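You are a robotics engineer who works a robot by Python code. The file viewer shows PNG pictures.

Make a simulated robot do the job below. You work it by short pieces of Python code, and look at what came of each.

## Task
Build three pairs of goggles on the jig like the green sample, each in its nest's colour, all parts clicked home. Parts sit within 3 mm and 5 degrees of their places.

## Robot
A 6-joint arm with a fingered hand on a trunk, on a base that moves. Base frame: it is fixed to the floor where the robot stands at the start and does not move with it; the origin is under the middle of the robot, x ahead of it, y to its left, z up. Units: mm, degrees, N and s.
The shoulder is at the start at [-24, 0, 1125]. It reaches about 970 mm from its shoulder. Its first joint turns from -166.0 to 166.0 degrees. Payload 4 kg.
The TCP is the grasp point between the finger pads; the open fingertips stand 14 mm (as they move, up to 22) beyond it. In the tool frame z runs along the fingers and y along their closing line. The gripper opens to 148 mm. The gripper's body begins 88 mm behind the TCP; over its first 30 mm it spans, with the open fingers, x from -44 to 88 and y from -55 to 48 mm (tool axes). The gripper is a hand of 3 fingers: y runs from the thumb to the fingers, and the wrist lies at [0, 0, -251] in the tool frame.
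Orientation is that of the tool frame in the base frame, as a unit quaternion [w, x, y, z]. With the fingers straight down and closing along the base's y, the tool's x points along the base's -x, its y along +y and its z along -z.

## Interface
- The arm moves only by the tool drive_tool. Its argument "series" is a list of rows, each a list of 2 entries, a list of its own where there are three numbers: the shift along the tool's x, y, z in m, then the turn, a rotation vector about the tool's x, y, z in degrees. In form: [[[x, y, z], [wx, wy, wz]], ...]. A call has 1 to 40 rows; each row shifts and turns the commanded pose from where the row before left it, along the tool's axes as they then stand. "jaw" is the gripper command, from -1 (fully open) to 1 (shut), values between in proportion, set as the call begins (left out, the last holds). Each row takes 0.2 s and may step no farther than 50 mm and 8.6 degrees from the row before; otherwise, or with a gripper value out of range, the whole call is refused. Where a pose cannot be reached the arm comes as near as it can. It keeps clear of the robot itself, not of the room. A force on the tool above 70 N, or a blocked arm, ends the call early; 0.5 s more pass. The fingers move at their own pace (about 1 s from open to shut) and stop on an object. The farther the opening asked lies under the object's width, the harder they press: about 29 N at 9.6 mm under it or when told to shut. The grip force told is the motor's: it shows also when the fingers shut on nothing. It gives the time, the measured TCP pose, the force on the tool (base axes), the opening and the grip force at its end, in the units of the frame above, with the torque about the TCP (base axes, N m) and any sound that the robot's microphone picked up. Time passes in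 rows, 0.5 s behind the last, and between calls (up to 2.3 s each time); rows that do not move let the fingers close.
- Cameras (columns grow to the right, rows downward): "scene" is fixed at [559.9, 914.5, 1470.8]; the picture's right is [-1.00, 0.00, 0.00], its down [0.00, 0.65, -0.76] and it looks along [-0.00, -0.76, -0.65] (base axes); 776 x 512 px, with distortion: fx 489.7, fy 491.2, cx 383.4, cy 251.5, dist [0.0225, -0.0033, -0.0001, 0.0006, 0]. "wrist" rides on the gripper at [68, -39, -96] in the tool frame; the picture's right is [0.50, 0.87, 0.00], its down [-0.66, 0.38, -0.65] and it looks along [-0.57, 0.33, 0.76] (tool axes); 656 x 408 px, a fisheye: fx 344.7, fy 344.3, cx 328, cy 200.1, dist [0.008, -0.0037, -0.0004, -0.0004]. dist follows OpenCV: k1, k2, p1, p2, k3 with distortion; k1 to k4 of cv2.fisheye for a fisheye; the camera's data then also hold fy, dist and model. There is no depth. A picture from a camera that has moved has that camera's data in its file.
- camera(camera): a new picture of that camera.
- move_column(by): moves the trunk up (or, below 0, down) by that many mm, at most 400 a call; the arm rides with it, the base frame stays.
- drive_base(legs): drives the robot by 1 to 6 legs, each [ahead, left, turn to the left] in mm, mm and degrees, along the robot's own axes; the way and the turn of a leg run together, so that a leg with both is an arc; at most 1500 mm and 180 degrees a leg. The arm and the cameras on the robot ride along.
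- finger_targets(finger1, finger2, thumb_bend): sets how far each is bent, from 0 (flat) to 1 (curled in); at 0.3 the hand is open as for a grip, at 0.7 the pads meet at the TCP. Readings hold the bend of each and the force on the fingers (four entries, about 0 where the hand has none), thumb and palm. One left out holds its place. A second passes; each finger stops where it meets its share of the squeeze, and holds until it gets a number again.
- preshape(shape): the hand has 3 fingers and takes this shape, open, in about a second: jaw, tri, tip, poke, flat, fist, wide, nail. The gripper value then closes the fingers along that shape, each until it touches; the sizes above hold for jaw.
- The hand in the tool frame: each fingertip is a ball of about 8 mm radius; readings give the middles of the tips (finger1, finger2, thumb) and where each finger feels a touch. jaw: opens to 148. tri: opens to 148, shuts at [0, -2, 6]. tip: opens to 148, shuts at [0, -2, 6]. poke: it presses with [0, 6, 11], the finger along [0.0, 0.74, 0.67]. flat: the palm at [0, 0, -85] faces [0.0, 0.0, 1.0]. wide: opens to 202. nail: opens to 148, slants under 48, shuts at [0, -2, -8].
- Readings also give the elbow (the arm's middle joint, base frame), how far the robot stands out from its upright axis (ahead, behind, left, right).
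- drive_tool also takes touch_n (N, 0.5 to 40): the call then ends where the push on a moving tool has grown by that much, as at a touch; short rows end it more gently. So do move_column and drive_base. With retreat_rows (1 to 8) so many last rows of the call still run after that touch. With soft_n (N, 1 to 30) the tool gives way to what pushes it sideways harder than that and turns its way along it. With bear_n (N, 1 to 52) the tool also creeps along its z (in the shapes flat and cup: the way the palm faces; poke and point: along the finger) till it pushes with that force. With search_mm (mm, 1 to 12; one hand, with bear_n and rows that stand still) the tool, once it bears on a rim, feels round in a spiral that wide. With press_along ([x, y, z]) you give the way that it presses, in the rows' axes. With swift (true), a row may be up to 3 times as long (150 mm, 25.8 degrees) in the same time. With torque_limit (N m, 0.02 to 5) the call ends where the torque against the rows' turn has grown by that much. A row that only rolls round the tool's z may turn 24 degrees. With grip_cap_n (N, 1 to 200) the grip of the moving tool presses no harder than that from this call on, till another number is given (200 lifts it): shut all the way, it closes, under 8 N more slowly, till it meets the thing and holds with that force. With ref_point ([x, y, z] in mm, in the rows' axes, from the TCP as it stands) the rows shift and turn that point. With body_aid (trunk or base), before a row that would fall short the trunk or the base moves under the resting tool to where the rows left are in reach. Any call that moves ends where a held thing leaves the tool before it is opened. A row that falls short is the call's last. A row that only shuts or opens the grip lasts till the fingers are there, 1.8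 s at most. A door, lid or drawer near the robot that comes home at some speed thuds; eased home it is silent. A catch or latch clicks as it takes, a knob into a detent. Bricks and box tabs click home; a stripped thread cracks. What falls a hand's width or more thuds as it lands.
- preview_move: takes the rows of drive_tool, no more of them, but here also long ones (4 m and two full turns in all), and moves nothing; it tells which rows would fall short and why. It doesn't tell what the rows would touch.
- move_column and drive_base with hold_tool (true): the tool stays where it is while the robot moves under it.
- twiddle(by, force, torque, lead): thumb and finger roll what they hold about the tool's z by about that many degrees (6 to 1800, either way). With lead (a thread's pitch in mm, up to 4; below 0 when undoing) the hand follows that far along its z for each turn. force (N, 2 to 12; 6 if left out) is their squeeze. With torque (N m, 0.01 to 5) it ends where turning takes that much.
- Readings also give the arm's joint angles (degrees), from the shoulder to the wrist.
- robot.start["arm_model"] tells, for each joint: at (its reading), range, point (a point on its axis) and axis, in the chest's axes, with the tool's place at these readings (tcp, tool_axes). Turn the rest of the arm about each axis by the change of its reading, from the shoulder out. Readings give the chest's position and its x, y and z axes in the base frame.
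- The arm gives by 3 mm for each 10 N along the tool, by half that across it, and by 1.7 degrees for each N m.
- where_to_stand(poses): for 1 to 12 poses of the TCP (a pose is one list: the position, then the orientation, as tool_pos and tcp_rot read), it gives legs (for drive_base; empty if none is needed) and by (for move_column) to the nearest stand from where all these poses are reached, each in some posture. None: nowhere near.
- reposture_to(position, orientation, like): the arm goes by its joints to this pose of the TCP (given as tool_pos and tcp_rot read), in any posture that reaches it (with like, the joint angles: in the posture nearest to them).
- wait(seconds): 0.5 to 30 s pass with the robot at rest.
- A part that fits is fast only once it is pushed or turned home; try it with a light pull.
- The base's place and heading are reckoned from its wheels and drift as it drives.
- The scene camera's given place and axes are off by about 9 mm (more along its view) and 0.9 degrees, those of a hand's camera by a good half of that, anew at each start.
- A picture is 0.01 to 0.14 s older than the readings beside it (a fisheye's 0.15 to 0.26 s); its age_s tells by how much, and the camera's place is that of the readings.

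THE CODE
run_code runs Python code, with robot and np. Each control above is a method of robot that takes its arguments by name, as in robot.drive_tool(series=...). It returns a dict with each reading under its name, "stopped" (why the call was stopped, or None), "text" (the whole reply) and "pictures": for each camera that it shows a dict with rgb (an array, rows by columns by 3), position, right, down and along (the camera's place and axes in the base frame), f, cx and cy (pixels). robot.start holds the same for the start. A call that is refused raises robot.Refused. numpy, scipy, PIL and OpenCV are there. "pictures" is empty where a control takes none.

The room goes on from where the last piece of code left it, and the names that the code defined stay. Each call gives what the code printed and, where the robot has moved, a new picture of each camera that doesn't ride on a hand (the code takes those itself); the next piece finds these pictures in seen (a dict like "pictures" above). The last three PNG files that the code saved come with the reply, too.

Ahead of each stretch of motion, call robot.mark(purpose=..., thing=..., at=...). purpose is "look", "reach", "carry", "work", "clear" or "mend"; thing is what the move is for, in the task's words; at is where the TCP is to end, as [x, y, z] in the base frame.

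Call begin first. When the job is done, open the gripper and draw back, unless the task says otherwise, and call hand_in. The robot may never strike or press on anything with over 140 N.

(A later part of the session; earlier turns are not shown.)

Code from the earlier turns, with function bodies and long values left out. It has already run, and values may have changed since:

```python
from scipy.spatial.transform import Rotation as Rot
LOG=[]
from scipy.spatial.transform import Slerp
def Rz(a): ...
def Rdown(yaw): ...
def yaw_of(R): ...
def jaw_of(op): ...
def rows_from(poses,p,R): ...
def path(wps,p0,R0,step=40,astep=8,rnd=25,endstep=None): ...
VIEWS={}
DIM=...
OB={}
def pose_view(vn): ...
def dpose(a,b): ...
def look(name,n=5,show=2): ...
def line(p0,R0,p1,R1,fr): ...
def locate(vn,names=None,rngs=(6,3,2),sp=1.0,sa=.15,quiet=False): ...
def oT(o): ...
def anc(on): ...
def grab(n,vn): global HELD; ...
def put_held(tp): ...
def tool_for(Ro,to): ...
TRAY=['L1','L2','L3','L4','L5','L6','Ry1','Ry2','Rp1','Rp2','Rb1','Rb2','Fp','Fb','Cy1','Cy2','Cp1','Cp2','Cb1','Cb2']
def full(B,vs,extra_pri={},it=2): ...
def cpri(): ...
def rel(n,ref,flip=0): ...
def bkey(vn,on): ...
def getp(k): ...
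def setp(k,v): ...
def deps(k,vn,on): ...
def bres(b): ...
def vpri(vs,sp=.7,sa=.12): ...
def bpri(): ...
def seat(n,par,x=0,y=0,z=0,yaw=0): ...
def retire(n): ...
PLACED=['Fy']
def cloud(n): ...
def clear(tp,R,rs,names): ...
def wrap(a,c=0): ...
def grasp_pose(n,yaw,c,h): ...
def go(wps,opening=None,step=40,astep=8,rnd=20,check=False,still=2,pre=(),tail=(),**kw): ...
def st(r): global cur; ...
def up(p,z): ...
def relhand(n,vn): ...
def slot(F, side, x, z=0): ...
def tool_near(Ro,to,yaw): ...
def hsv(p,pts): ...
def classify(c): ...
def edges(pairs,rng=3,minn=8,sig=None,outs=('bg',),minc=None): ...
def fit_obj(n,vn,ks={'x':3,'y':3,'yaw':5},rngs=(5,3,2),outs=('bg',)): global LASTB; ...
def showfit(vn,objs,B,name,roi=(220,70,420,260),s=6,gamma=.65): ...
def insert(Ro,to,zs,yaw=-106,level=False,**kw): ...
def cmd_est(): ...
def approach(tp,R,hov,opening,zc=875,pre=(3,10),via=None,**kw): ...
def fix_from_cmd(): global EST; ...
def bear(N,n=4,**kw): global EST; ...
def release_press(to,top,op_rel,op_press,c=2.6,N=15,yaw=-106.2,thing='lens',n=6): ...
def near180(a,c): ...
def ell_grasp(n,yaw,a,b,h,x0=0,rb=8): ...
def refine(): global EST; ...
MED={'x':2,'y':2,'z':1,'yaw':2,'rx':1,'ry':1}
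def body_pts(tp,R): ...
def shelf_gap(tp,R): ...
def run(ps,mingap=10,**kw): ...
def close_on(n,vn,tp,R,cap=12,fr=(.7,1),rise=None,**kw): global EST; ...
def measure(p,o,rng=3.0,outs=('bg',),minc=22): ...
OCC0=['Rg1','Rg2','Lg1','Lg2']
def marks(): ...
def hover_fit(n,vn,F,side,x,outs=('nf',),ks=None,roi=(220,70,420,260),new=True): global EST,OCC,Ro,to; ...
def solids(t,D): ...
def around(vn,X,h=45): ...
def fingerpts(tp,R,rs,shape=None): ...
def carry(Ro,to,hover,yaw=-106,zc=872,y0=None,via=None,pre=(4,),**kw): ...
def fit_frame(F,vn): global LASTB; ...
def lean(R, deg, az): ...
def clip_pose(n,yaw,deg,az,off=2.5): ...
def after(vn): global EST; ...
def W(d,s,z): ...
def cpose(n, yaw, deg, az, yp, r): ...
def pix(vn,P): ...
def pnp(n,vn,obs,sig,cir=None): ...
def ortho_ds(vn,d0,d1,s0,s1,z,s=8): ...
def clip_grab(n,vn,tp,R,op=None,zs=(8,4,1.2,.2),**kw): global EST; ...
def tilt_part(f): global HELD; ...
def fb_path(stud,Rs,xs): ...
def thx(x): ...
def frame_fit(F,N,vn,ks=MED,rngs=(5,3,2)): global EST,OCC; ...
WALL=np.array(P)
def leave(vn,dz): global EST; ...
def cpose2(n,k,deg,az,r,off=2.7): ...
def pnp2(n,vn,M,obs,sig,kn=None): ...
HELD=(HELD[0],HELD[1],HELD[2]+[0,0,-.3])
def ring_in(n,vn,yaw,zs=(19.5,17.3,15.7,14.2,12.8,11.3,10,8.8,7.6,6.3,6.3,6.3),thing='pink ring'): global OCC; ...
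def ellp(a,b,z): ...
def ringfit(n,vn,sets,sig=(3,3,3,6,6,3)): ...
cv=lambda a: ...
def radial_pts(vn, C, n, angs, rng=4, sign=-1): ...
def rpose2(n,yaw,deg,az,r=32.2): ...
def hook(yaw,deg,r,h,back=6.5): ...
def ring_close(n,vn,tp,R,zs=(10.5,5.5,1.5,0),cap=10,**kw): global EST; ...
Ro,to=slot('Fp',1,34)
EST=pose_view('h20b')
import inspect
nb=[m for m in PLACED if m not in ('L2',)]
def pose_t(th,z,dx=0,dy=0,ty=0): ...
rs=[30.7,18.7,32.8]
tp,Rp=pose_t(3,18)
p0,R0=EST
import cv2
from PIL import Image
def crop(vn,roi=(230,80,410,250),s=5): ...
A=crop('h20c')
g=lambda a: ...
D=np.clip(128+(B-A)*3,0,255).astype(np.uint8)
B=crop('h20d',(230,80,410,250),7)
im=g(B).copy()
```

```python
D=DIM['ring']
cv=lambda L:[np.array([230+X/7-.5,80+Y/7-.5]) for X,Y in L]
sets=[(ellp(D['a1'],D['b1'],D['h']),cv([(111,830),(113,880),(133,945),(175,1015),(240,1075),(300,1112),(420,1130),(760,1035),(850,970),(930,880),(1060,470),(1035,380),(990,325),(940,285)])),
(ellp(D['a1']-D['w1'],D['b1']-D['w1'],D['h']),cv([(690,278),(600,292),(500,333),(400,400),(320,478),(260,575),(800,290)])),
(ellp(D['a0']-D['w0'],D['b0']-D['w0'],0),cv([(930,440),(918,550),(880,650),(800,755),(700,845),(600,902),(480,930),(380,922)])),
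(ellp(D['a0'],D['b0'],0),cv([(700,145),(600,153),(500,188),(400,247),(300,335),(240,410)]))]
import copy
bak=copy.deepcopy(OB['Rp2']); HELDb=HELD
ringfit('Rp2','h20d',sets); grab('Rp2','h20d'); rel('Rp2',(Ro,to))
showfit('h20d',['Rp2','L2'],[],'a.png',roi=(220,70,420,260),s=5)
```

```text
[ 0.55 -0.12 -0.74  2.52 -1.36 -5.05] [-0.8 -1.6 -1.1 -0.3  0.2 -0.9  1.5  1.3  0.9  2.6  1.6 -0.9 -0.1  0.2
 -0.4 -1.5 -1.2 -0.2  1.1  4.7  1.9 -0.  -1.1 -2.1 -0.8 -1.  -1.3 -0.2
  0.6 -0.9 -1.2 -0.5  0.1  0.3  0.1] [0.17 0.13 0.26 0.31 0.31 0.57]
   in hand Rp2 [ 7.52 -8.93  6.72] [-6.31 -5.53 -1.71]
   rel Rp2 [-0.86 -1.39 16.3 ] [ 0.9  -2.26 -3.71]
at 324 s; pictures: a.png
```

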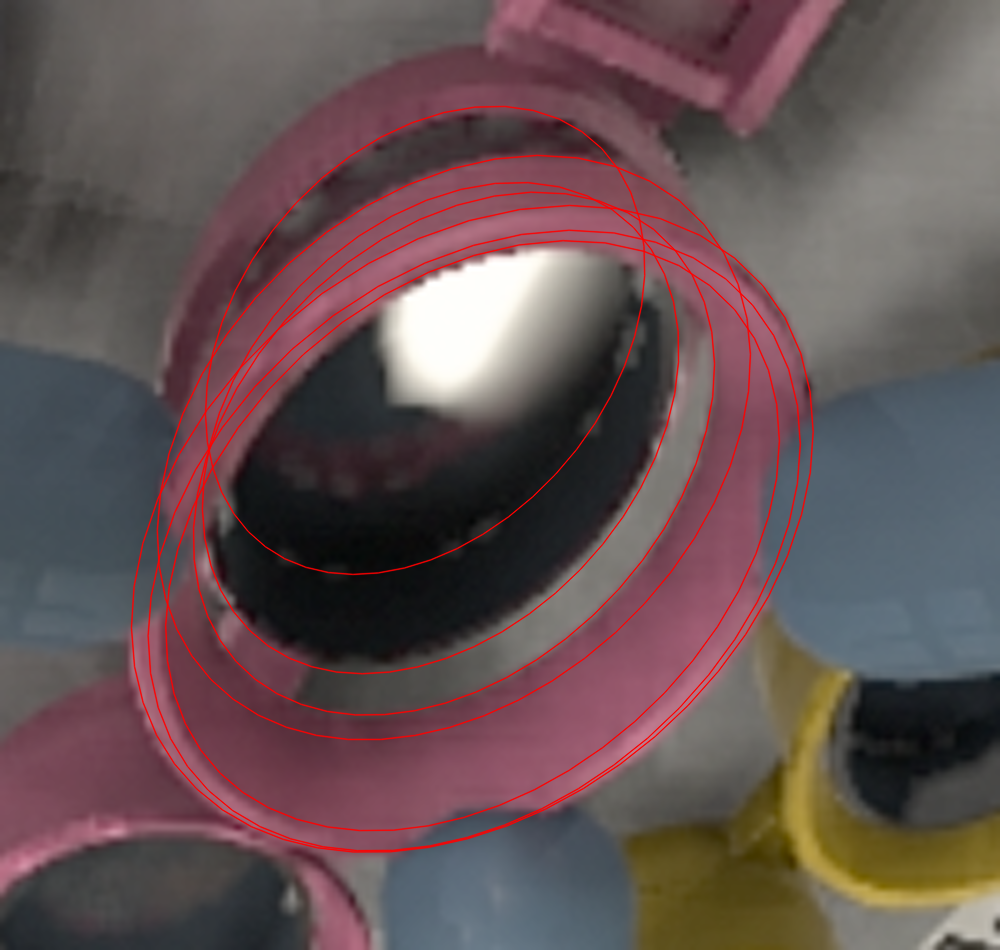

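```python
from scipy.ndimage import map_coordinates
img=VIEWS['h20d']['rgb'].astype(float)
def refine(C,obs,n='Rp2',vn='h20d',rng=2.0):
    R0,t0=oT(OB[n]); u=pix(vn,C@R0.T+t0); T=np.roll(u,-1,0)-np.roll(u,1,0); T/=np.linalg.norm(T,axis=1)[:,None]; out=[]
    for o in obs:
        i=np.argmin(np.linalg.norm(u-o,axis=1)); t=T[i]; nn=np.array([t[1],-t[0]]); s=np.arange(-rng-1,rng+1.01,.1)
        P=np.mean([np.stack([map_coordinates(img[...,c],[o[1]+s*nn[1]+k*t[1],o[0]+s*nn[0]+k*t[0]],order=3) for c in range(3)],1) for k in (-1.5,-.5,.5,1.5)],0)
        P=np.sqrt(np.clip(P,0,None)); G=np.linalg.norm(P[10:]-P[:-10],axis=1); ss=s[5:-5]; j=np.argmax(G*np.exp(-ss**2/8)); out.append(o+ss[j]*nn)
    print(np.round([np.linalg.norm(a-b) for a,b in zip(out,obs)],1)); return out
sets2=[(C,refine(C,[o for o in obs if np.linalg.norm(o-cv([(260,575)])[0])>1])) for C,obs in sets]
ringfit('Rp2','h20d',sets2); grab('Rp2','h20d'); rel('Rp2',(Ro,to)); Hm=HELD
showfit('h20d',['Rp2'],[],'b.png',roi=(220,70,420,260),s=5)
OCC=OCC0+PLACED+['Rp2']
fit_obj('Rp2','h20d',{**MED,'rx':3,'ry':3,'yaw':4},rngs=(3,2,2),outs=('bg','dark')); grab('Rp2','h20d'); rel('Rp2',(Ro,to)); Ha=HELD
showfit('h20d',['Rp2'],LASTB,'a.png',roi=(220,70,420,260),s=5); OCC=OCC0+PLACED
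```

```text
[0.1 0.  0.2 0.4 0.7 1.2 0.4 0.1 0.3 0.4 0.6 0.3 0.  0.5]
[0.1 0.5 0.5 1.3 1.2 1.1]
[0.  0.7 1.  0.2 0.3 0.4 0.3 0.2]
[0.3 0.1 0.1 0.4 0.5 0.4]
[-0.06 -0.18  0.16 -0.57  0.33  0.33] [-0.4 -1.4 -0.3  0.8  1.8 -3.3  2.2  1.   1.1  1.4  2.5 -0.7 -0.6 -1.4
 -1.1 -1.3 -0.9  1.8  2.9  3.3 -0.6 -0.4 -0.9 -1.3 -1.2 -1.2 -0.2 -0.
 -0.3 -0.9 -0.5 -0.4 -0.4 -0.2] [0.16 0.13 0.27 0.32 0.31 0.57]
   in hand Rp2 [ 7.6  -9.09  6.55] [-6.92 -5.17 -1.42]
   rel Rp2 [-0.79 -1.22 16.45] [ 0.31 -1.93 -3.39]
   fit Rp2 52 0.59 {'x': (0.3, 0.1), 'y': (0.31, 0.19), 'z': (0.55, 0.26), 'yaw': (3.8, 0.62), 'rx': (-1.69, 0.3), 'ry': (0.74, 0.33)}
   in hand Rp2 [ 8.01 -8.83  6.05] [-8.79 -3.94  2.28]
   rel Rp2 [-0.4  -1.42 17.  ] [-1.38 -1.19  0.43]
at 324 s; pictures: b.png, a.png
```

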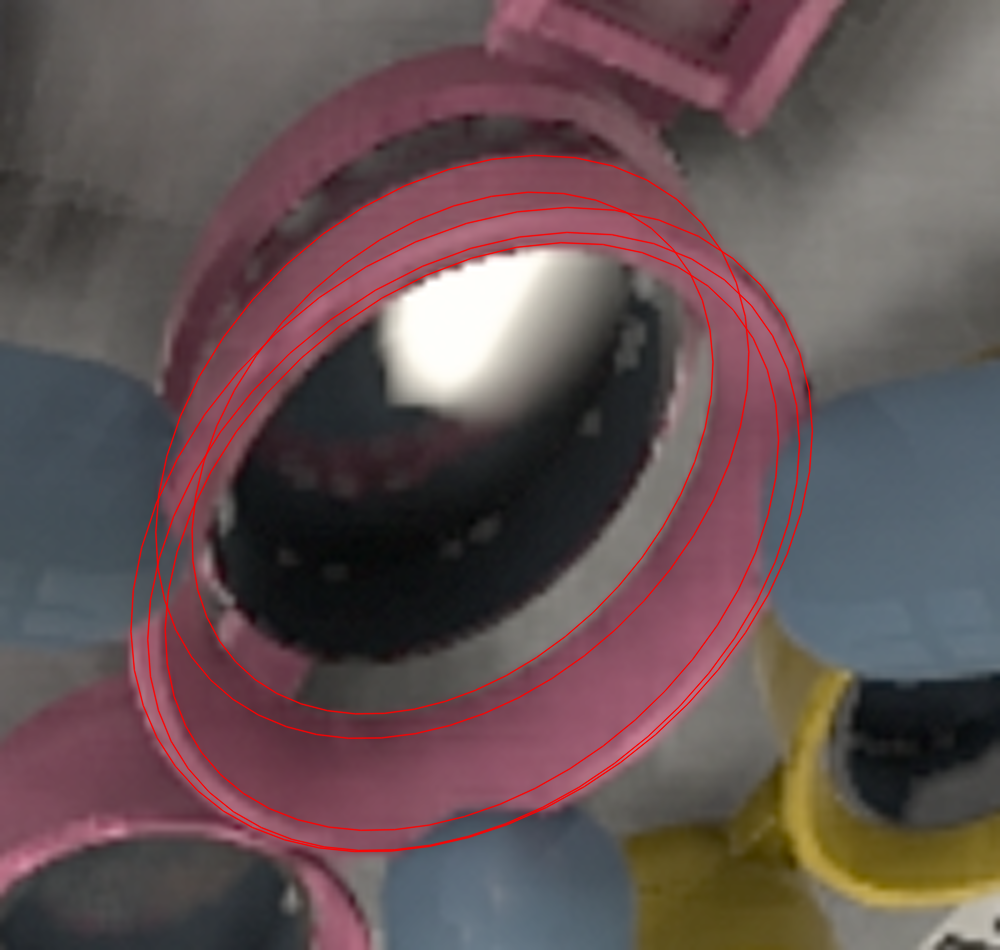

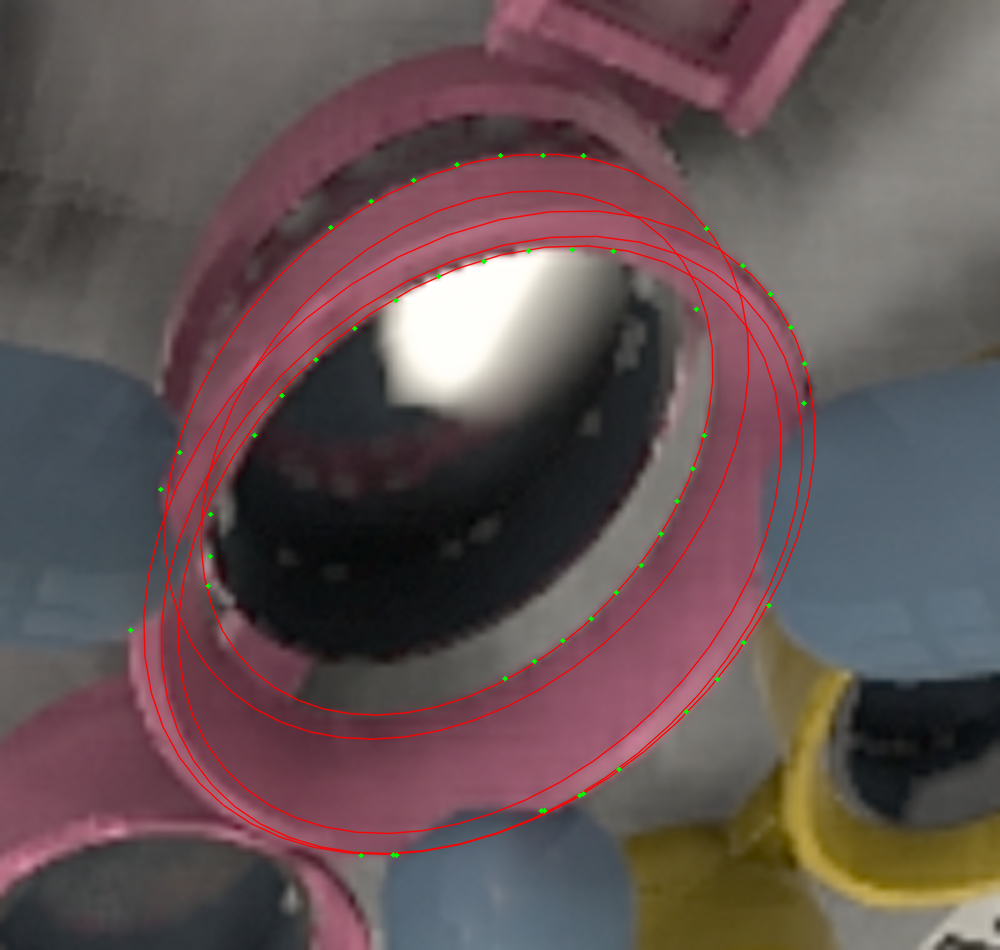

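```python
Rm=Slerp([0,1],Rot.from_matrix([Hm[1],Ha[1]]))(.5).as_matrix(); HELD=('Rp2',Rm,(Hm[2]+Ha[2])/2)
put_held(EST); rel('Rp2',(Ro,to))
seq=[(1,16.6),(1.2,15.3),(1.4,14),(1.5,12.7),(1.5,11.3),(1.5,10),(1.5,8.8),(1.5,7.6),(1.5,6.3),(1.5,6.3),(1.5,6.3)]
ps=[pose_t(th,z,0,.35) for th,z in seq]
print([clear(*p,rs,nb) for p in (ps[5],ps[7])], dpose(ps[0],EST))
robot.mark(purpose='work',thing='pink ring',at=list(ps[7][0]))
run(ps,touch_n=9)
print(cur['finger forces'],cur['touch'],cur.get('heard'))
look('i23',show=0); put_held(pose_view('i23')); OCC=OCC0+PLACED+['Rp2']; locate('i23',marks()); put_held(pose_view('i23'))
fit_obj('Rp2','i23',{**MED,'rx':2,'ry':2},rngs=(4,3,2),outs=('bg','dark')); rel('Rp2',(Ro,to)); showfit('i23',['Rp2'],LASTB,'a.png',roi=(210,70,430,270),s=4)
```

```text
rel Rp2 [-0.6  -1.32 16.72] [-0.54 -1.57 -1.47]
[[(10.8, 'Ry1'), (6.0, 'Rp1'), (2.2, 'L6')], [(9.4, 'Fp'), (4.6, 'Rp1'), (-0.1, 'L6')]] ([-1.17, 0.99, -0.42], [1.64, -0.03, 1.47])
time: 326.6 | tool_pos: [614.7, 519.6, 829.3] | wrist_force: [0.5, -0.9, 1.5] | opening: 41.4 | finger_force: 10.4 | fingertips: [[26.6, 15.3, -8.5], [-16.7, 10.0, -10.0], [-0.3, -32.5, -5.8]] | joint angles: [-54.6, 41.0, 0.0, 105.9, -22.2, 22.7, 74.2]
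   EXTRA {'mean force': [0.13, 0.58, 1.5], 'touch': [[24.6, 10.2, -0.1], [-12.2, 4.3, -4.3], [1.9, -27.4, -6.6]]}
   reading-aim ([1.06, -1.24, 4.22], [0.21, 0.18, -0.06])
[7.1, 6.9, 0.1, 0.1, 9.4, 0.0] [[24.6, 10.2, -0.1], [-12.2, 4.3, -4.3], [1.9, -27.4, -6.6]] None
   cam-aim ([-0.16, 0.07, 3.46], [0.12, 0.18, -0.16])
   locate i23 [('Ny', 20), ('Np', 10), ('Ty', 27), ('Tp', 18), ('Fg', 26), ('Rg2', 20), ('Ry1', 29), ('Ry2', 24), ('Rp1', 21)] 0.56 [ 0.77 -1.13 -2.06 -0.18 -0.25  0.  ] est-aim ([0.61, -1.06, 1.4], [-0.06, -0.08, -0.15])
   fit Rp2 42 0.86 {'x': (-0.06, 0.15), 'y': (-0.09, 0.33), 'z': (-0.17, 0.41), 'yaw': (-2.84, 0.92), 'rx': (0.72, 0.52), 'ry': (1.16, 0.47)}
   rel Rp2 [-0.93 -0.54  7.51] [-0.69  1.12 -3.  ]
at 327 s; pictures: scene, a.png
```

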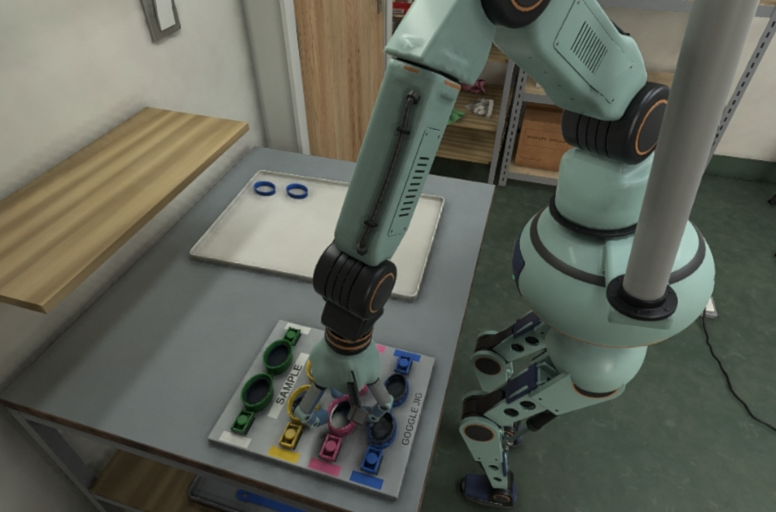

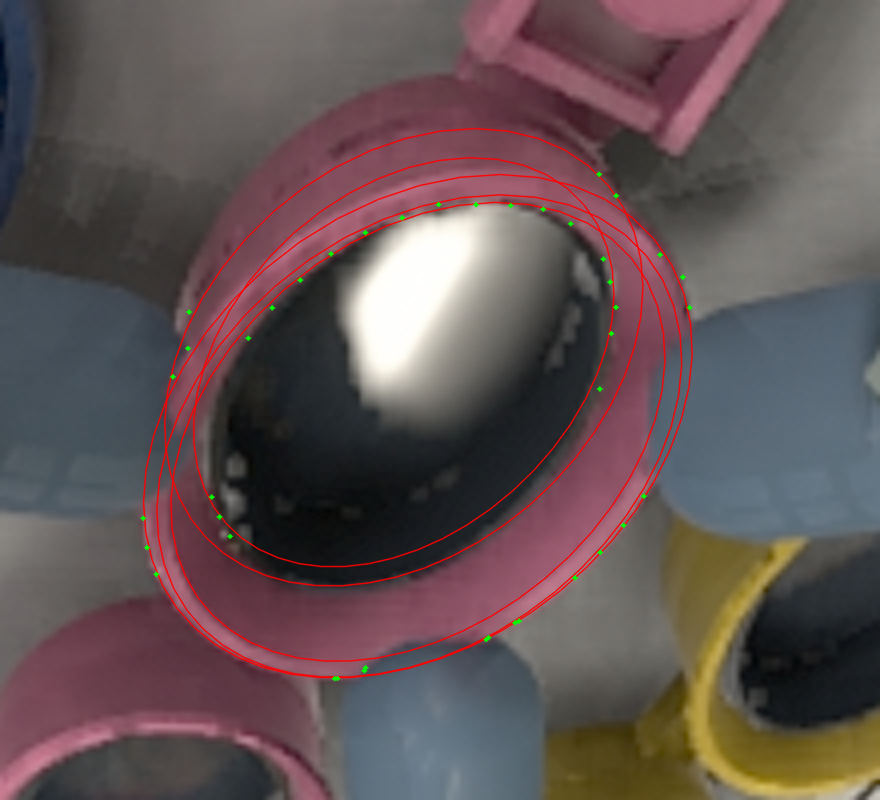

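```python
p0,R0=EST
run([(p0+[0,0,-z],R0) for z in (.8,1.6,2.2,2.2,2.2)],touch_n=8)
print(cur['finger forces'],cur['touch'],cur.get('heard'))
look('i24',show=0); put_held(pose_view('i24')); OCC=OCC0+PLACED+['Rp2']; locate('i24',marks()); put_held(pose_view('i24'))
fit_obj('Rp2','i24',{**MED,'rx':2,'ry':2},rngs=(4,3,2),outs=('bg','dark')); rel('Rp2',(Ro,to)); showfit('i24',['Rp2'],LASTB,'a.png',roi=(210,70,430,270),s=4)
```

```text
time: 327.8 | tool_pos: [614.0, 520.2, 826.8] | wrist_force: [2.7, -0.4, 5.3] | opening: 42.2 | finger_force: 9.7 | fingertips: [[26.3, 15.2, -9.7], [-16.2, 8.2, -9.7], [-0.3, -32.5, -5.8]] | joint angles: [-54.3, 41.2, 0.0, 105.7, -20.6, 22.8, 72.6]
   EXTRA {'mean force': [1.79, 0.15, 5.91], 'touch': [[25.0, 8.7, -2.2], [-13.0, 1.5, -4.4], [3.0, -31.6, -2.7]], 'heard': 'snap'}
   reading-aim ([0.36, -0.64, 3.92], [0.44, 0.64, -0.04])
[8.5, 9.1, 0.0, 0.0, 14.1, 0.1] [[25.0, 8.7, -2.2], [-13.0, 1.5, -4.4], [3.0, -31.6, -2.7]] snap
   cam-aim ([-0.29, -1.97, 2.63], [0.38, 0.75, -0.13])
   locate i24 [('Ny', 19), ('Np', 10), ('Ty', 27), ('Tp', 13), ('Fg', 27), ('Rg2', 15), ('Ry1', 25), ('Ry2', 20), ('Rp1', 19)] 0.57 [ 0.43  0.49 -0.32 -0.2  -0.31 -0.03] est-aim ([0.15, -1.47, 2.31], [0.18, 0.44, -0.16])
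   fit Rp2 33 0.78 {'x': (-0.01, 0.22), 'y': (0.51, 0.47), 'z': (0.67, 0.57), 'yaw': (-0.85, 1.22), 'rx': (2.41, 0.78), 'ry': (1.69, 0.6)}
   rel Rp2 [-0.85 -0.02  7.16] [ 0.44  1.73 -1.01]
at 328 s; pictures: scene, a.png
```

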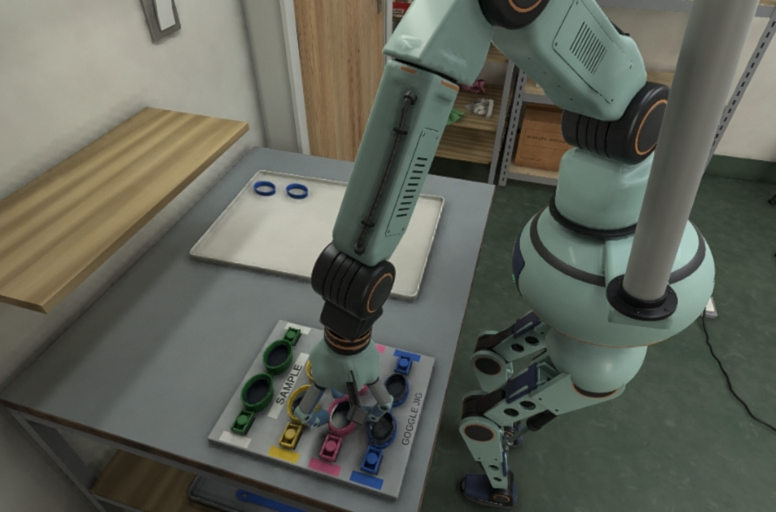

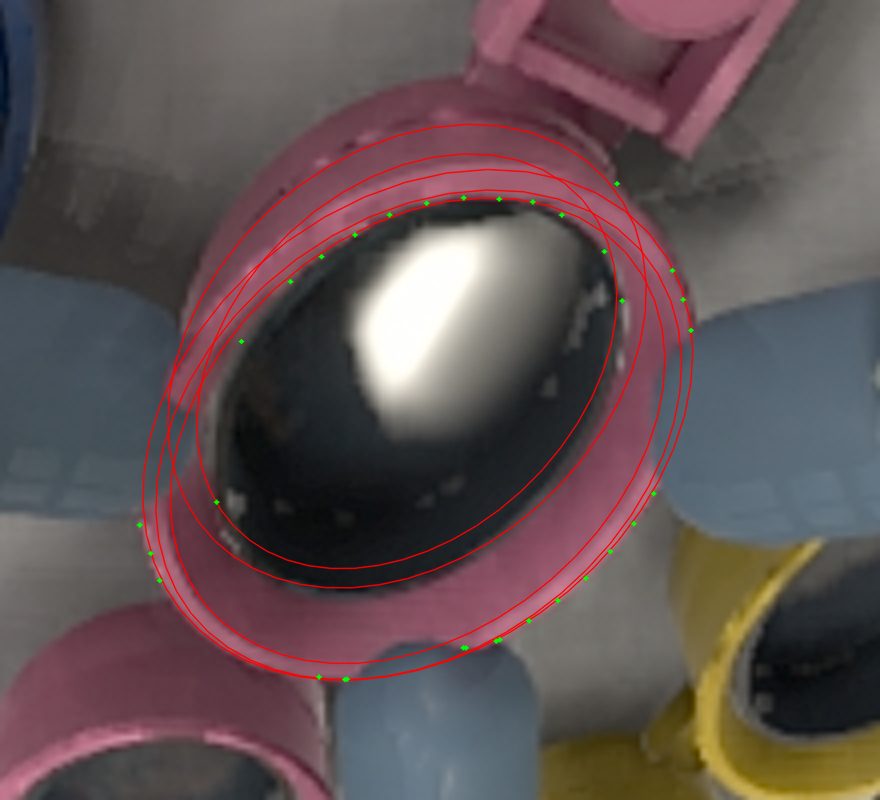

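```python
seat('Rp2','Fp',34,0,7.6,0); PLACED.append('Rp2'); OCC=OCC0+PLACED
def clr(tp,R,rs,names,shape):
    out=[]
    for F in fingerpts(tp,R,rs,shape):
        best=(99,'')
        for n in names:
            C=WALL if n=='wall' else cloud(n); d=np.linalg.norm(F[:,None]-C[None],axis=2).min()-8.5
            if d<best[0]: best=(round(float(d),1),n)
        out.append(best)
    return out
nbb=['Rp1','Rp2','Cb1','Cb2','Cp1','Cp2']
for n in ('Rb1','Rb2'):
    y0=OB[n]['yaw']
    for dy in (-190,-180,-170,-70,-60,-50,-10,0,10,50,60,70):
        tp,R,r=ell_grasp(n,y0+dy,27.7,20.8,10)
        c=clr(tp,R,r+5,['wall']+[m for m in TRAY if m!=n],'jaw')
        Rr,tr=oT(OB[n]); Rh=R.T@Rr; th=R.T@(tr+[0,0,4]-tp); s=''
        for side in (1,-1):
            Rs,ts=slot('Fb',side,34,7.6); best=None
            for k in (0,180):
                Rp=Rs@Rz(k)@Rh.T; tq=ts-Rp@th
                cc=min(clr(tq,Rp,r,nbb,'jaw')+clr(tq,Rp,r+4,nbb,'jaw'))
                if best is None or cc[0]>best[0][0]: best=(cc,round(yaw_of(Rp)))
            s+=f' side{side} {best}'
        print(n,round(y0+dy),round(r,1),min(c),'shelf',round(shelf_gap(tp,R)),s)
for r in LOG:
    if r.get('shape')=='jaw' and 40<r['opening']<62:
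        T=np.array(r['fingertips']); print(r['time'],r['opening'],np.round(np.hypot(T[:,0],T[:,1]),1),T[:,2],r['finger forces'],r.get('heard'))
```

```text
Rb1 -224 31.5 (10.2, 'wall') shelf 87  side1 ((7.2, 'Cb2'), -116) side-1 ((-4.2, 'Cb1'), -116)
Rb1 -214 31.6 (13.2, 'wall') shelf 88  side1 ((1.1, 'Cb2'), -106) side-1 ((1.1, 'Cb1'), -106)
Rb1 -204 31.5 (17.9, 'wall') shelf 88  side1 ((-4.2, 'Cb2'), -96) side-1 ((7.2, 'Cb1'), -96)
Rb1 -104 31.5 (10.2, 'wall') shelf 87  side1 ((7.2, 'Cb2'), 4) side-1 ((-4.2, 'Cb1'), 4)
Rb1 -94 31.6 (13.2, 'wall') shelf 88  side1 ((1.1, 'Cb2'), 14) side-1 ((1.1, 'Cb1'), 14)
Rb1 -84 31.5 (17.9, 'wall') shelf 88  side1 ((-4.2, 'Cb2'), 24) side-1 ((7.2, 'Cb1'), 24)
Rb1 -44 31.5 (1.3, 'Rb2') shelf 83  side1 ((7.2, 'Cb2'), -116) side-1 ((-4.2, 'Cb1'), -116)
Rb1 -34 31.6 (1.4, 'Rb2') shelf 83  side1 ((1.1, 'Cb2'), -106) side-1 ((1.1, 'Cb1'), -106)
Rb1 -24 31.5 (4.8, 'Rb2') shelf 83  side1 ((-4.2, 'Cb2'), -96) side-1 ((7.2, 'Cb1'), -96)
Rb1 16 31.5 (10.2, 'wall') shelf 87  side1 ((7.2, 'Cb2'), 124) side-1 ((-4.2, 'Cb1'), 124)
Rb1 26 31.6 (13.2, 'wall') shelf 88  side1 ((1.1, 'Cb2'), 134) side-1 ((1.1, 'Cb1'), 134)
Rb1 36 31.5 (17.9, 'wall') shelf 88  side1 ((-4.2, 'Cb2'), 144) side-1 ((7.2, 'Cb1'), 144)
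Rb2 -222 31.5 (1.0, 'Rb1') shelf 71  side1 ((7.2, 'Cb2'), -116) side-1 ((-4.2, 'Cb1'), -116)
Rb2 -212 31.6 (1.8, 'Rb1') shelf 72  side1 ((1.1, 'Cb2'), -106) side-1 ((1.1, 'Cb1'), -106)
Rb2 -202 31.5 (1.9, 'wall') shelf 72  side1 ((-4.2, 'Cb2'), -96) side-1 ((7.2, 'Cb1'), -96)
Rb2 -102 31.5 (1.0, 'Rb1') shelf 71  side1 ((7.2, 'Cb2'), 4) side-1 ((-4.2, 'Cb1'), 4)
Rb2 -92 31.6 (1.8, 'Rb1') shelf 72  side1 ((1.1, 'Cb2'), 14) side-1 ((1.1, 'Cb1'), 14)
Rb2 -82 31.5 (1.9, 'wall') shelf 72  side1 ((-4.2, 'Cb2'), 24) side-1 ((7.2, 'Cb1'), 24)
Rb2 -42 31.5 (-5.5, 'wall') shelf 68  side1 ((7.2, 'Cb2'), -116) side-1 ((-4.2, 'Cb1'), -116)
Rb2 -32 31.6 (-3.9, 'wall') shelf 67  side1 ((1.1, 'Cb2'), -106) side-1 ((1.1, 'Cb1'), -106)
Rb2 -22 31.5 (-0.3, 'wall') shelf 67  side1 ((-4.2, 'Cb2'), -96) side-1 ((7.2, 'Cb1'), -96)
Rb2 18 31.5 (1.0, 'Rb1') shelf 71  side1 ((7.2, 'Cb2'), 124) side-1 ((-4.2, 'Cb1'), 124)
Rb2 28 31.6 (1.8, 'Rb1') shelf 72  side1 ((1.1, 'Cb2'), 134) side-1 ((1.1, 'Cb1'), 134)
Rb2 38 31.5 (1.9, 'wall') shelf 72  side1 ((-4.2, 'Cb2'), 144) side-1 ((7.2, 'Cb1'), 144)
6.1 57.0 [36.2 35.6 36.1] [5.4 6.1 6.5] [0.0, 0.1, 0.1, 0.0, 0.0, 0.0] None
8.2 57.0 [35.9 35.6 36.1] [6.  6.1 6.5] [0.4, 0.0, 0.0, 0.0, 0.0, 0.0] None
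9.3 40.8 [29.2 28.2 28.2] [5.6 4.7 6. ] [5.5, 3.7, 0.1, 0.0, 6.0, 0.1] None
22.5 50.9 [34.3 32.6 33.4] [6.2 6.9 5.8] [0.0, 0.0, 0.1, 0.1, 0.1, 0.0] None
23.4 50.9 [34.3 32.6 33.4] [6.2 6.9 5.8] [0.0, 0.0, 0.0, 0.0, 0.0, 0.0] None
32.2 45.0 [30.  31.5 30.9] [5.5 5.5 6.5] [0.0, 0.0, 0.1, 0.0, 0.0, 0.1] None
38.8 50.9 [33.5 33.6 33.9] [5.9 5.8 5.1] [0.0, 0.0, 0.0, 0.1, 0.0, 0.0] None
39.6 50.9 [33.5 33.6 33.9] [5.9 5.8 5.1] [0.0, 0.0, 0.0, 0.0, 0.0, 0.0] None
49.0 42.8 [29.6 29.6 30.1] [5.5 5.6 5.8] [0.0, 0.0, 0.1, 0.1, 0.0, 0.1] None
57.5 57.9 [36.5 37.  36.6] [5.4 6.1 5.6] [0.0, 0.1, 0.0, 0.1, 0.1, 0.0] None
58.9 57.9 [36.5 37.  36.6] [5.4 6.1 5.6] [0.0, 0.0, 0.0, 0.1, 0.1, 0.0] None
59.8 52.4 [33.2 33.2 33.8] [5.5 5.8 6.1] [0.0, 0.0, 0.1, 0.1, 0.0, 0.0] None
60.9 41.9 [26.5 27.9 27.7] [5.2 4.9 5.2] [8.7, 9.0, 0.1, 0.0, 10.2, 0.1] None
66.8 41.3 [25.9 27.2 28. ] [5.8 5.2 6.8] [6.5, 9.5, 0.0, 0.0, 12.4, 0.0] None
69.4 43.2 [27.4 27.2 29.5] [6.3 5.2 4.9] [6.2, 10.3, 0.0, 0.0, 12.9, 0.0] snap
75.0 59.3 [36.6 37.7 37.1] [6.5 5.2 6.5] [0.1, 0.0, 0.0, 0.1, 0.0, 0.0] None
76.0 59.3 [36.6 37.7 37.1] [6.5 5.2 6.5] [0.0, 0.1, 0.1, 0.0, 0.0, 0.0] None
77.4 44.3 [25.8 28.1 28.3] [4.1 3.7 4.7] [7.8, 8.3, 0.0, 0.0, 9.7, 0.1] None
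81.3 43.0 [24.6 26.5 28.9] [4.9 4.7 6.8] [7.7, 9.2, 0.0, 0.1, 13.1, 0.1] None
83.9 42.5 [25.9 26.5 28.9] [4.9 4.7 6.8] [6.6, 9.4, 0.1, 0.1, 13.4, 0.0] snap
87.2 55.7 [36.3 36.1 36.1] [6.1 5.6 5.3] [0.0, 0.1, 0.1, 0.0, 0.0, 0.1] None
at 328 s; pictures: none, as the robot has not moved
```

```python
p,Rv=pose_view('i24'); EST=(p+[0,.9,-2.3],EST[1]); p0,R0=EST
u=R0@np.array([.866,-.5,0]); u[2]=0
tp,R,r_=ell_grasp('Rb1',OB['Rb1']['yaw']-175,27.7,20.8,10)
Ru=Rdown(yaw_of(R0))
head=[(p0+[0,0,1.0],R0),(p0+u*2+[0,0,3],R0),(p0+u*4+[0,0,7],R0),(p0+u*4.5+[0,0,15],R0)]
wps=[(up(p0+u*4.5,878),Ru),(W(335,275,890),Rdown(-185)),(up(tp,882),R)]
ps=head+path(wps,*head[-1],40,8,25); ps+=[ps[-1]]*2
print(len(ps),yaw_of(R),tp,[clear(*q,33.3,['L6','Ry1','Ry2','Rp1','Cp2']) for q in head[1:]])
print(robot.preview_move(series=rows_from(ps,*EST))['text'])
print(min(shelf_gap(*q) for q in ps))
```

```text
24 150.63439991006732 [758.46170521 -63.79909739 819.79327044] [[(10.5, 'Ry1'), (2.5, 'Rp1'), (-0.9, 'L6')], [(13.4, 'Ry1'), (4.4, 'Rp1'), (2.2, 'L6')], [(18.1, 'Ry1'), (9.3, 'Rp1'), (9.7, 'L6')]]
every row is in reach
fingertips at the last pose, as now bent (base frame): [[774.0, -89.0, 888.0], [741.0, -63.0, 889.0], [775.0, -35.0, 885.0]]
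38.03326506184241
at 328 s; pictures: scene
```

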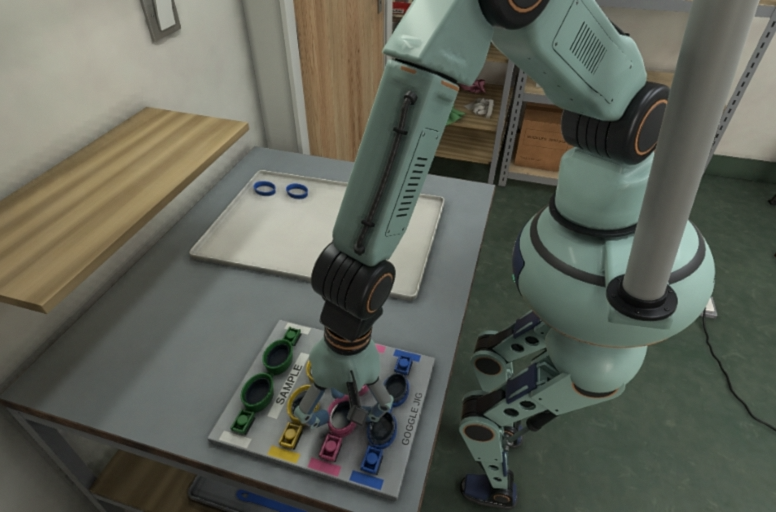

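```python
robot.mark(purpose='reach',thing='blue ring',at=list(tp))
run(ps,jaw=jaw_of(50))
r=robot.preshape(shape='jaw'); st(r)
look('p47',show=2)
print(TRAY,marks())
```

```text
shelf gap 31
time: 332.8 | tool_pos: [757.5, -63.6, 876.8] | wrist_force: [-0.7, 0.3, -0.4] | opening: 49.4 | finger_force: 0.0 | fingertips: [[29.2, 15.7, -6.8], [-28.3, 15.8, -7.1], [-0.4, -32.7, -6.6]] | joint angles: [9.0, 47.0, 0.0, 73.6, 1.6, 52.2, 92.9]
   EXTRA {'mean force': [0.06, -0.33, 0.17]}
   reading-aim ([-0.96, 0.2, -5.2], [0.2, 0.3, 0.04])
time: 333.7 | tool_pos: [757.5, -63.5, 876.8] | wrist_force: [0.1, 0.1, 0.6] | opening: 143.5 | finger_force: 0.0 | fingertips: [[70.4, 40.4, 5.9], [-70.6, 40.7, 6.8], [0.4, -80.5, 6.1]] | joint angles: [9.0, 47.0, 0.0, 73.7, 1.5, 52.2, 93.0]
   cam-aim ([-2.21, -0.79, -5.6], [0.21, 0.37, -0.05])
['Rb1', 'Rb2'] ['Ny', 'Np', 'Nb', 'Ty', 'Tp', 'Tb', 'Fg', 'Rg1', 'Rg2', 'Fy', 'Ry1', 'Ry2', 'Fp', 'Fb', 'Rp1', 'Rp2']
at 334 s; pictures: scene, p47.png
```

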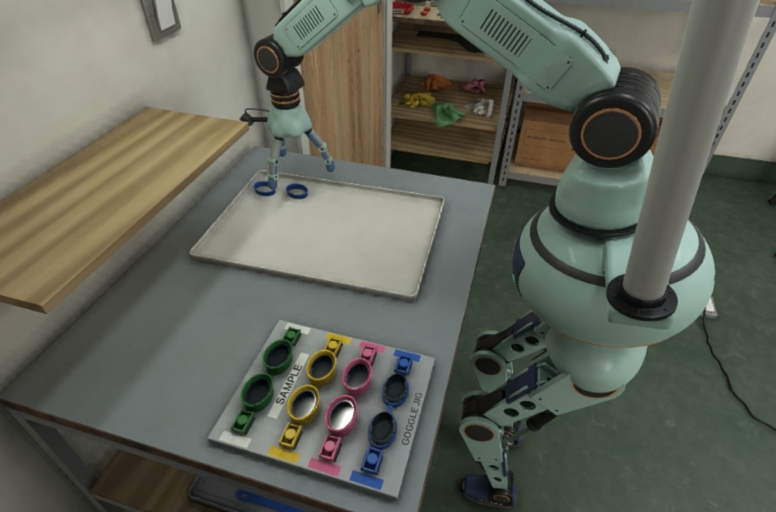

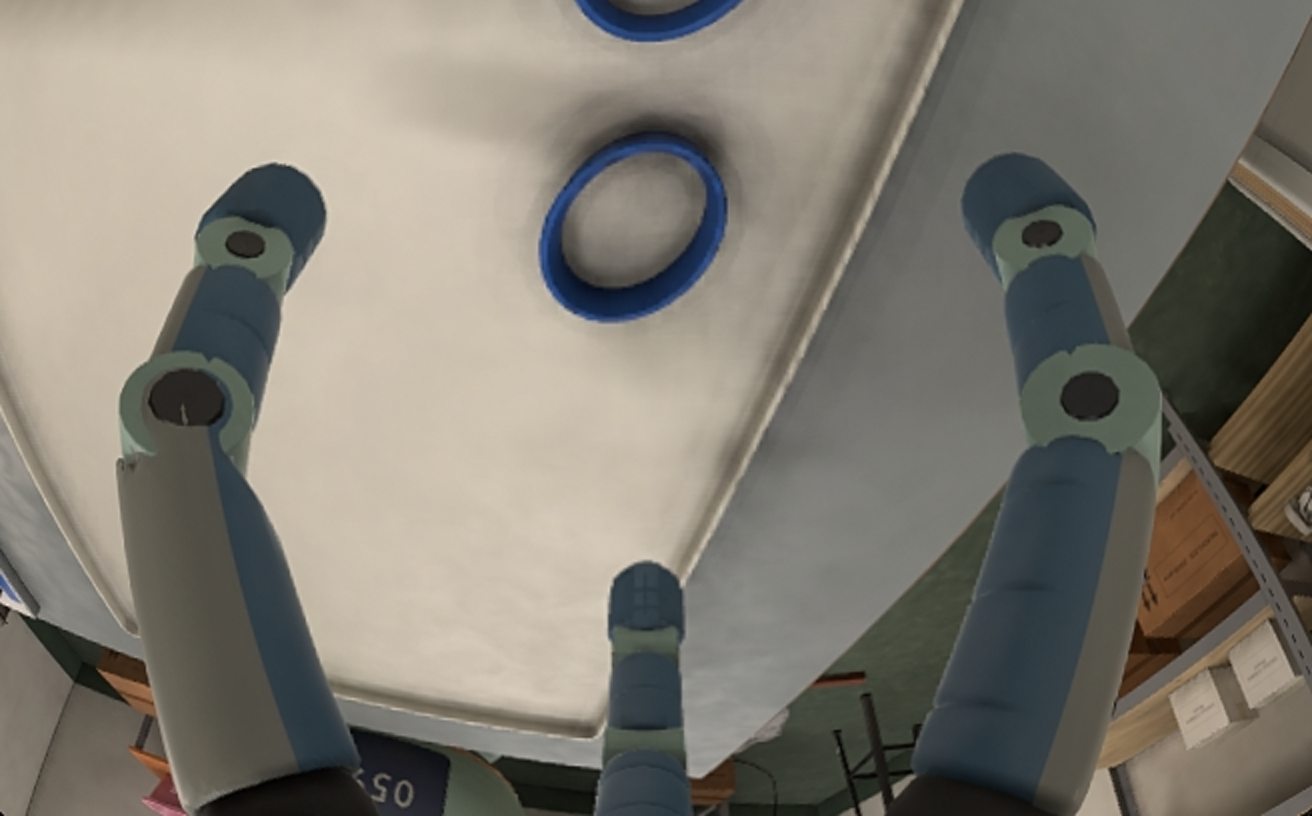

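```python
OCC=OCC0+PLACED
locate('p47',['Rb1','Rb2'],rngs=(10,6,3,2),sp=3.0,sa=.25)
fit_obj('Rb1','p47',{'x':1,'y':1,'yaw':3},rngs=(3,2))
showfit('p47',['Rb1','Rb2'],LASTB,'a.png',roi=(240,0,400,180),s=5)
print(pose_view('p47')[0],OB['Rb1'])
```

```text
locate p47 [('Rb1', 39), ('Rb2', 10)] 0.55 [ 0.7  -0.32  0.54  0.   -0.07 -0.1 ] est-aim ([-1.51, -1.11, -5.06], [0.21, 0.29, -0.15])
   fit Rb1 43 0.62 {'x': (-0.04, 0.09), 'y': (0.0, 0.07), 'yaw': (0.28, 0.64)}
[756.95116866 -64.90934335 876.93755367] {'t': 'ring', 'col': 'blue', 'x': np.float64(759.0157864908156), 'y': np.float64(-60.979499303185605), 'z': np.float64(803.7932704424891), 'yaw': np.float64(-34.08768654683154), 'on': 'tray'}
at 334 s; pictures: a.png
```

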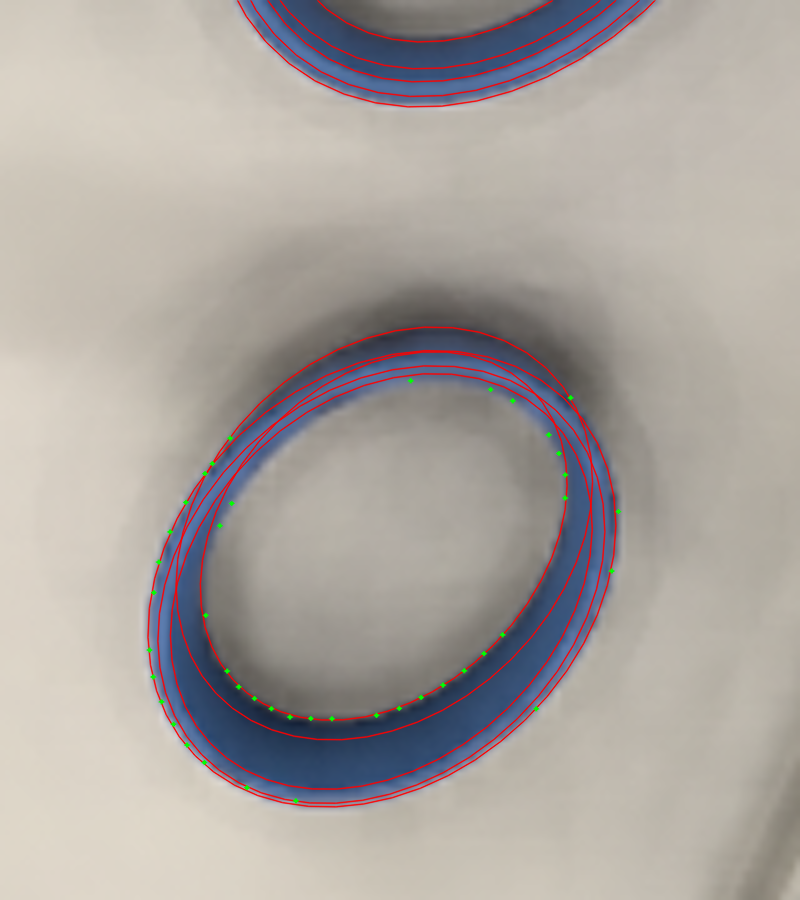

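```python
EST=pose_view('p47'); tp,R,r_=ell_grasp('Rb1',OB['Rb1']['yaw']-175,27.7,20.8,10)
run(line(*EST,tp+[0,0,2],R,[.12,.33,.56,.76,.89,.96,1,1,1]),jaw=jaw_of(58))
look('p48',show=0); locate('p48',['Rb1','Rb2'],rngs=(6,3,2),sp=2.0,sa=.2)
print(dpose(pose_view('p48'),(tp,R)))
showfit('p48',['Rb1'],[],'a.png',roi=(200,50,440,290),s=4)
```

```text
time: 335.9 | tool_pos: [758.2, -61.6, 823.2] | wrist_force: [-0.3, -0.7, -1.1] | opening: 55.8 | finger_force: 0.0 | fingertips: [[29.8, 16.9, 6.0], [-30.0, 16.4, 4.4], [-0.1, -37.6, 6.5]] | joint angles: [8.8, 52.1, 0.0, 73.2, 1.9, 47.2, 92.4]
   EXTRA {'mean force': [0.05, 0.06, -0.14]}
   reading-aim ([-0.23, 2.2, 1.41], [0.14, 0.08, 0.13])
   cam-aim ([-0.71, 0.63, 0.78], [0.2, -0.09, 0.16])
   locate p48 [('Rb1', 34), ('Rb2', 13)] 0.46 [ 1.05 -0.46  0.03 -0.01 -0.03  0.3 ] est-aim ([0.34, 0.17, 0.81], [0.19, -0.12, 0.46])
([0.34, 0.17, 2.81], [0.19, -0.12, 0.46])
at 336 s; pictures: scene, a.png
```

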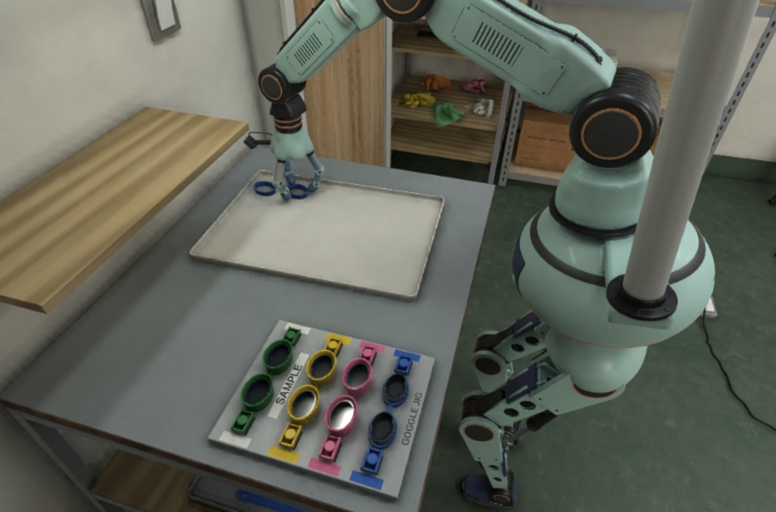

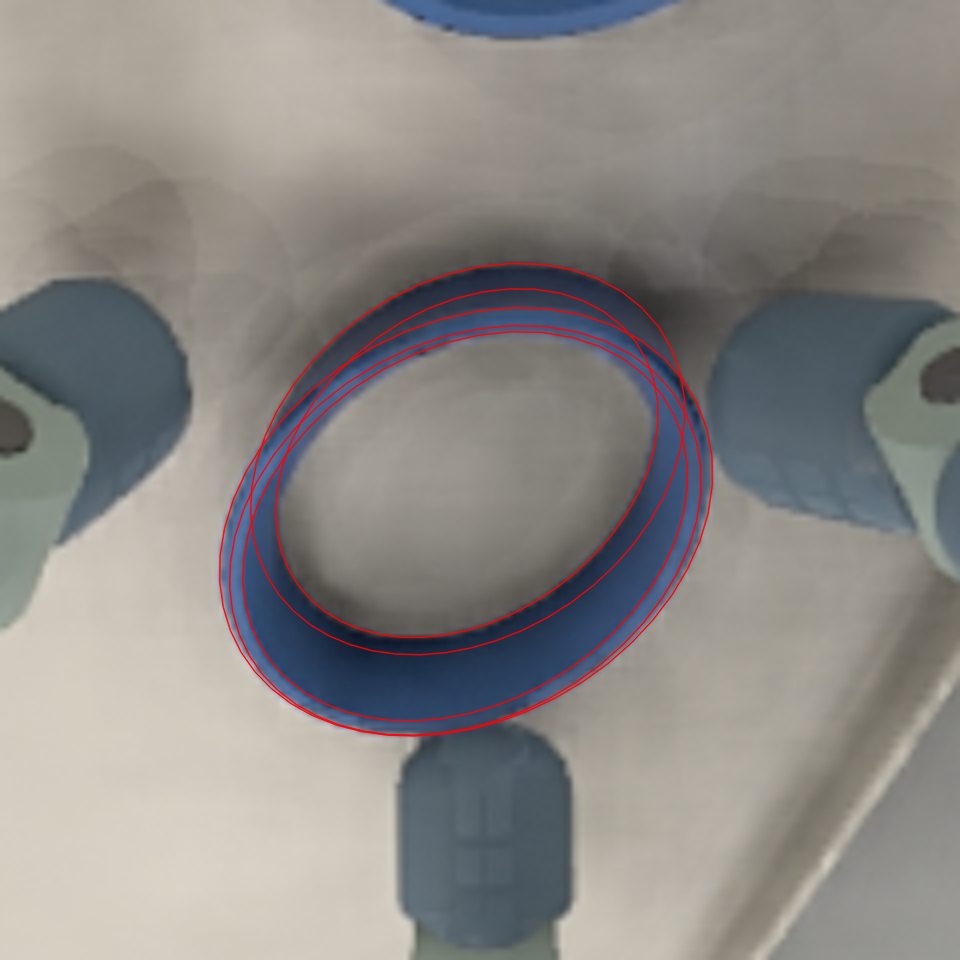

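```python
EST=pose_view('p48')
close_on('Rb1','g21',tp,R)
print(cur['finger forces'],cur['touch'])
```

```text
time: 336.5 | tool_pos: [758.7, -61.6, 820.0] | wrist_force: [-1.0, 0.2, 0.1] | opening: 56.6 | finger_force: 0.1 | fingertips: [[32.2, 17.0, 5.7], [-31.7, 18.2, 6.2], [-0.2, -38.6, 5.8]] | joint angles: [8.7, 52.4, 0.0, 73.1, 1.9, 47.0, 92.8]
   reading-aim ([0.27, 2.2, 0.21], [0.19, -0.17, -0.24])
time: 338.0 | tool_pos: [758.7, -61.6, 820.0] | wrist_force: [1.0, 0.1, 0.4] | opening: 42.5 | finger_force: 12.1 | fingertips: [[22.6, 12.8, 4.8], [-24.4, 15.3, 5.3], [0.7, -28.1, 5.4]] | joint angles: [8.8, 52.4, 0.0, 73.1, 1.9, 47.0, 92.8]
   EXTRA {'mean force': [0.06, 0.27, 0.07], 'touch': [[19.0, 8.6, 3.5], [-20.7, 11.0, 4.1], [-1.6, -23.4, 2.5]]}
   reading-aim ([0.27, 2.2, 0.21], [0.19, -0.17, -0.24])
   cam-aim ([-0.3, -0.48, 1.47], [0.2, -0.1, -0.34])
   locate g21 [('Rb2', 12)] 0.29 [ 0.62  0.87 -0.83  0.01  0.02  0.04] est-aim ([0.32, 0.38, 0.63], [0.21, -0.07, -0.3])
   fit Rb1 27 0.3 {'x': (-0.25, 0.39), 'y': (0.81, 0.08), 'z': (0.26, 0.5), 'yaw': (3.63, 1.25), 'rx': (0.32, 0.59), 'ry': (-1.97, 0.37)}
   in hand Rb1 [-1.57 -2.78 12.89] [ 1.0000e-01 -2.0100e+00  1.7893e+02]
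[7.6, 8.8, 0.1, 0.1, 10.4, 0.0] [[19.0, 8.6, 3.5], [-20.7, 11.0, 4.1], [-1.6, -23.4, 2.5]]
at 338 s; pictures: scene, b.png
```

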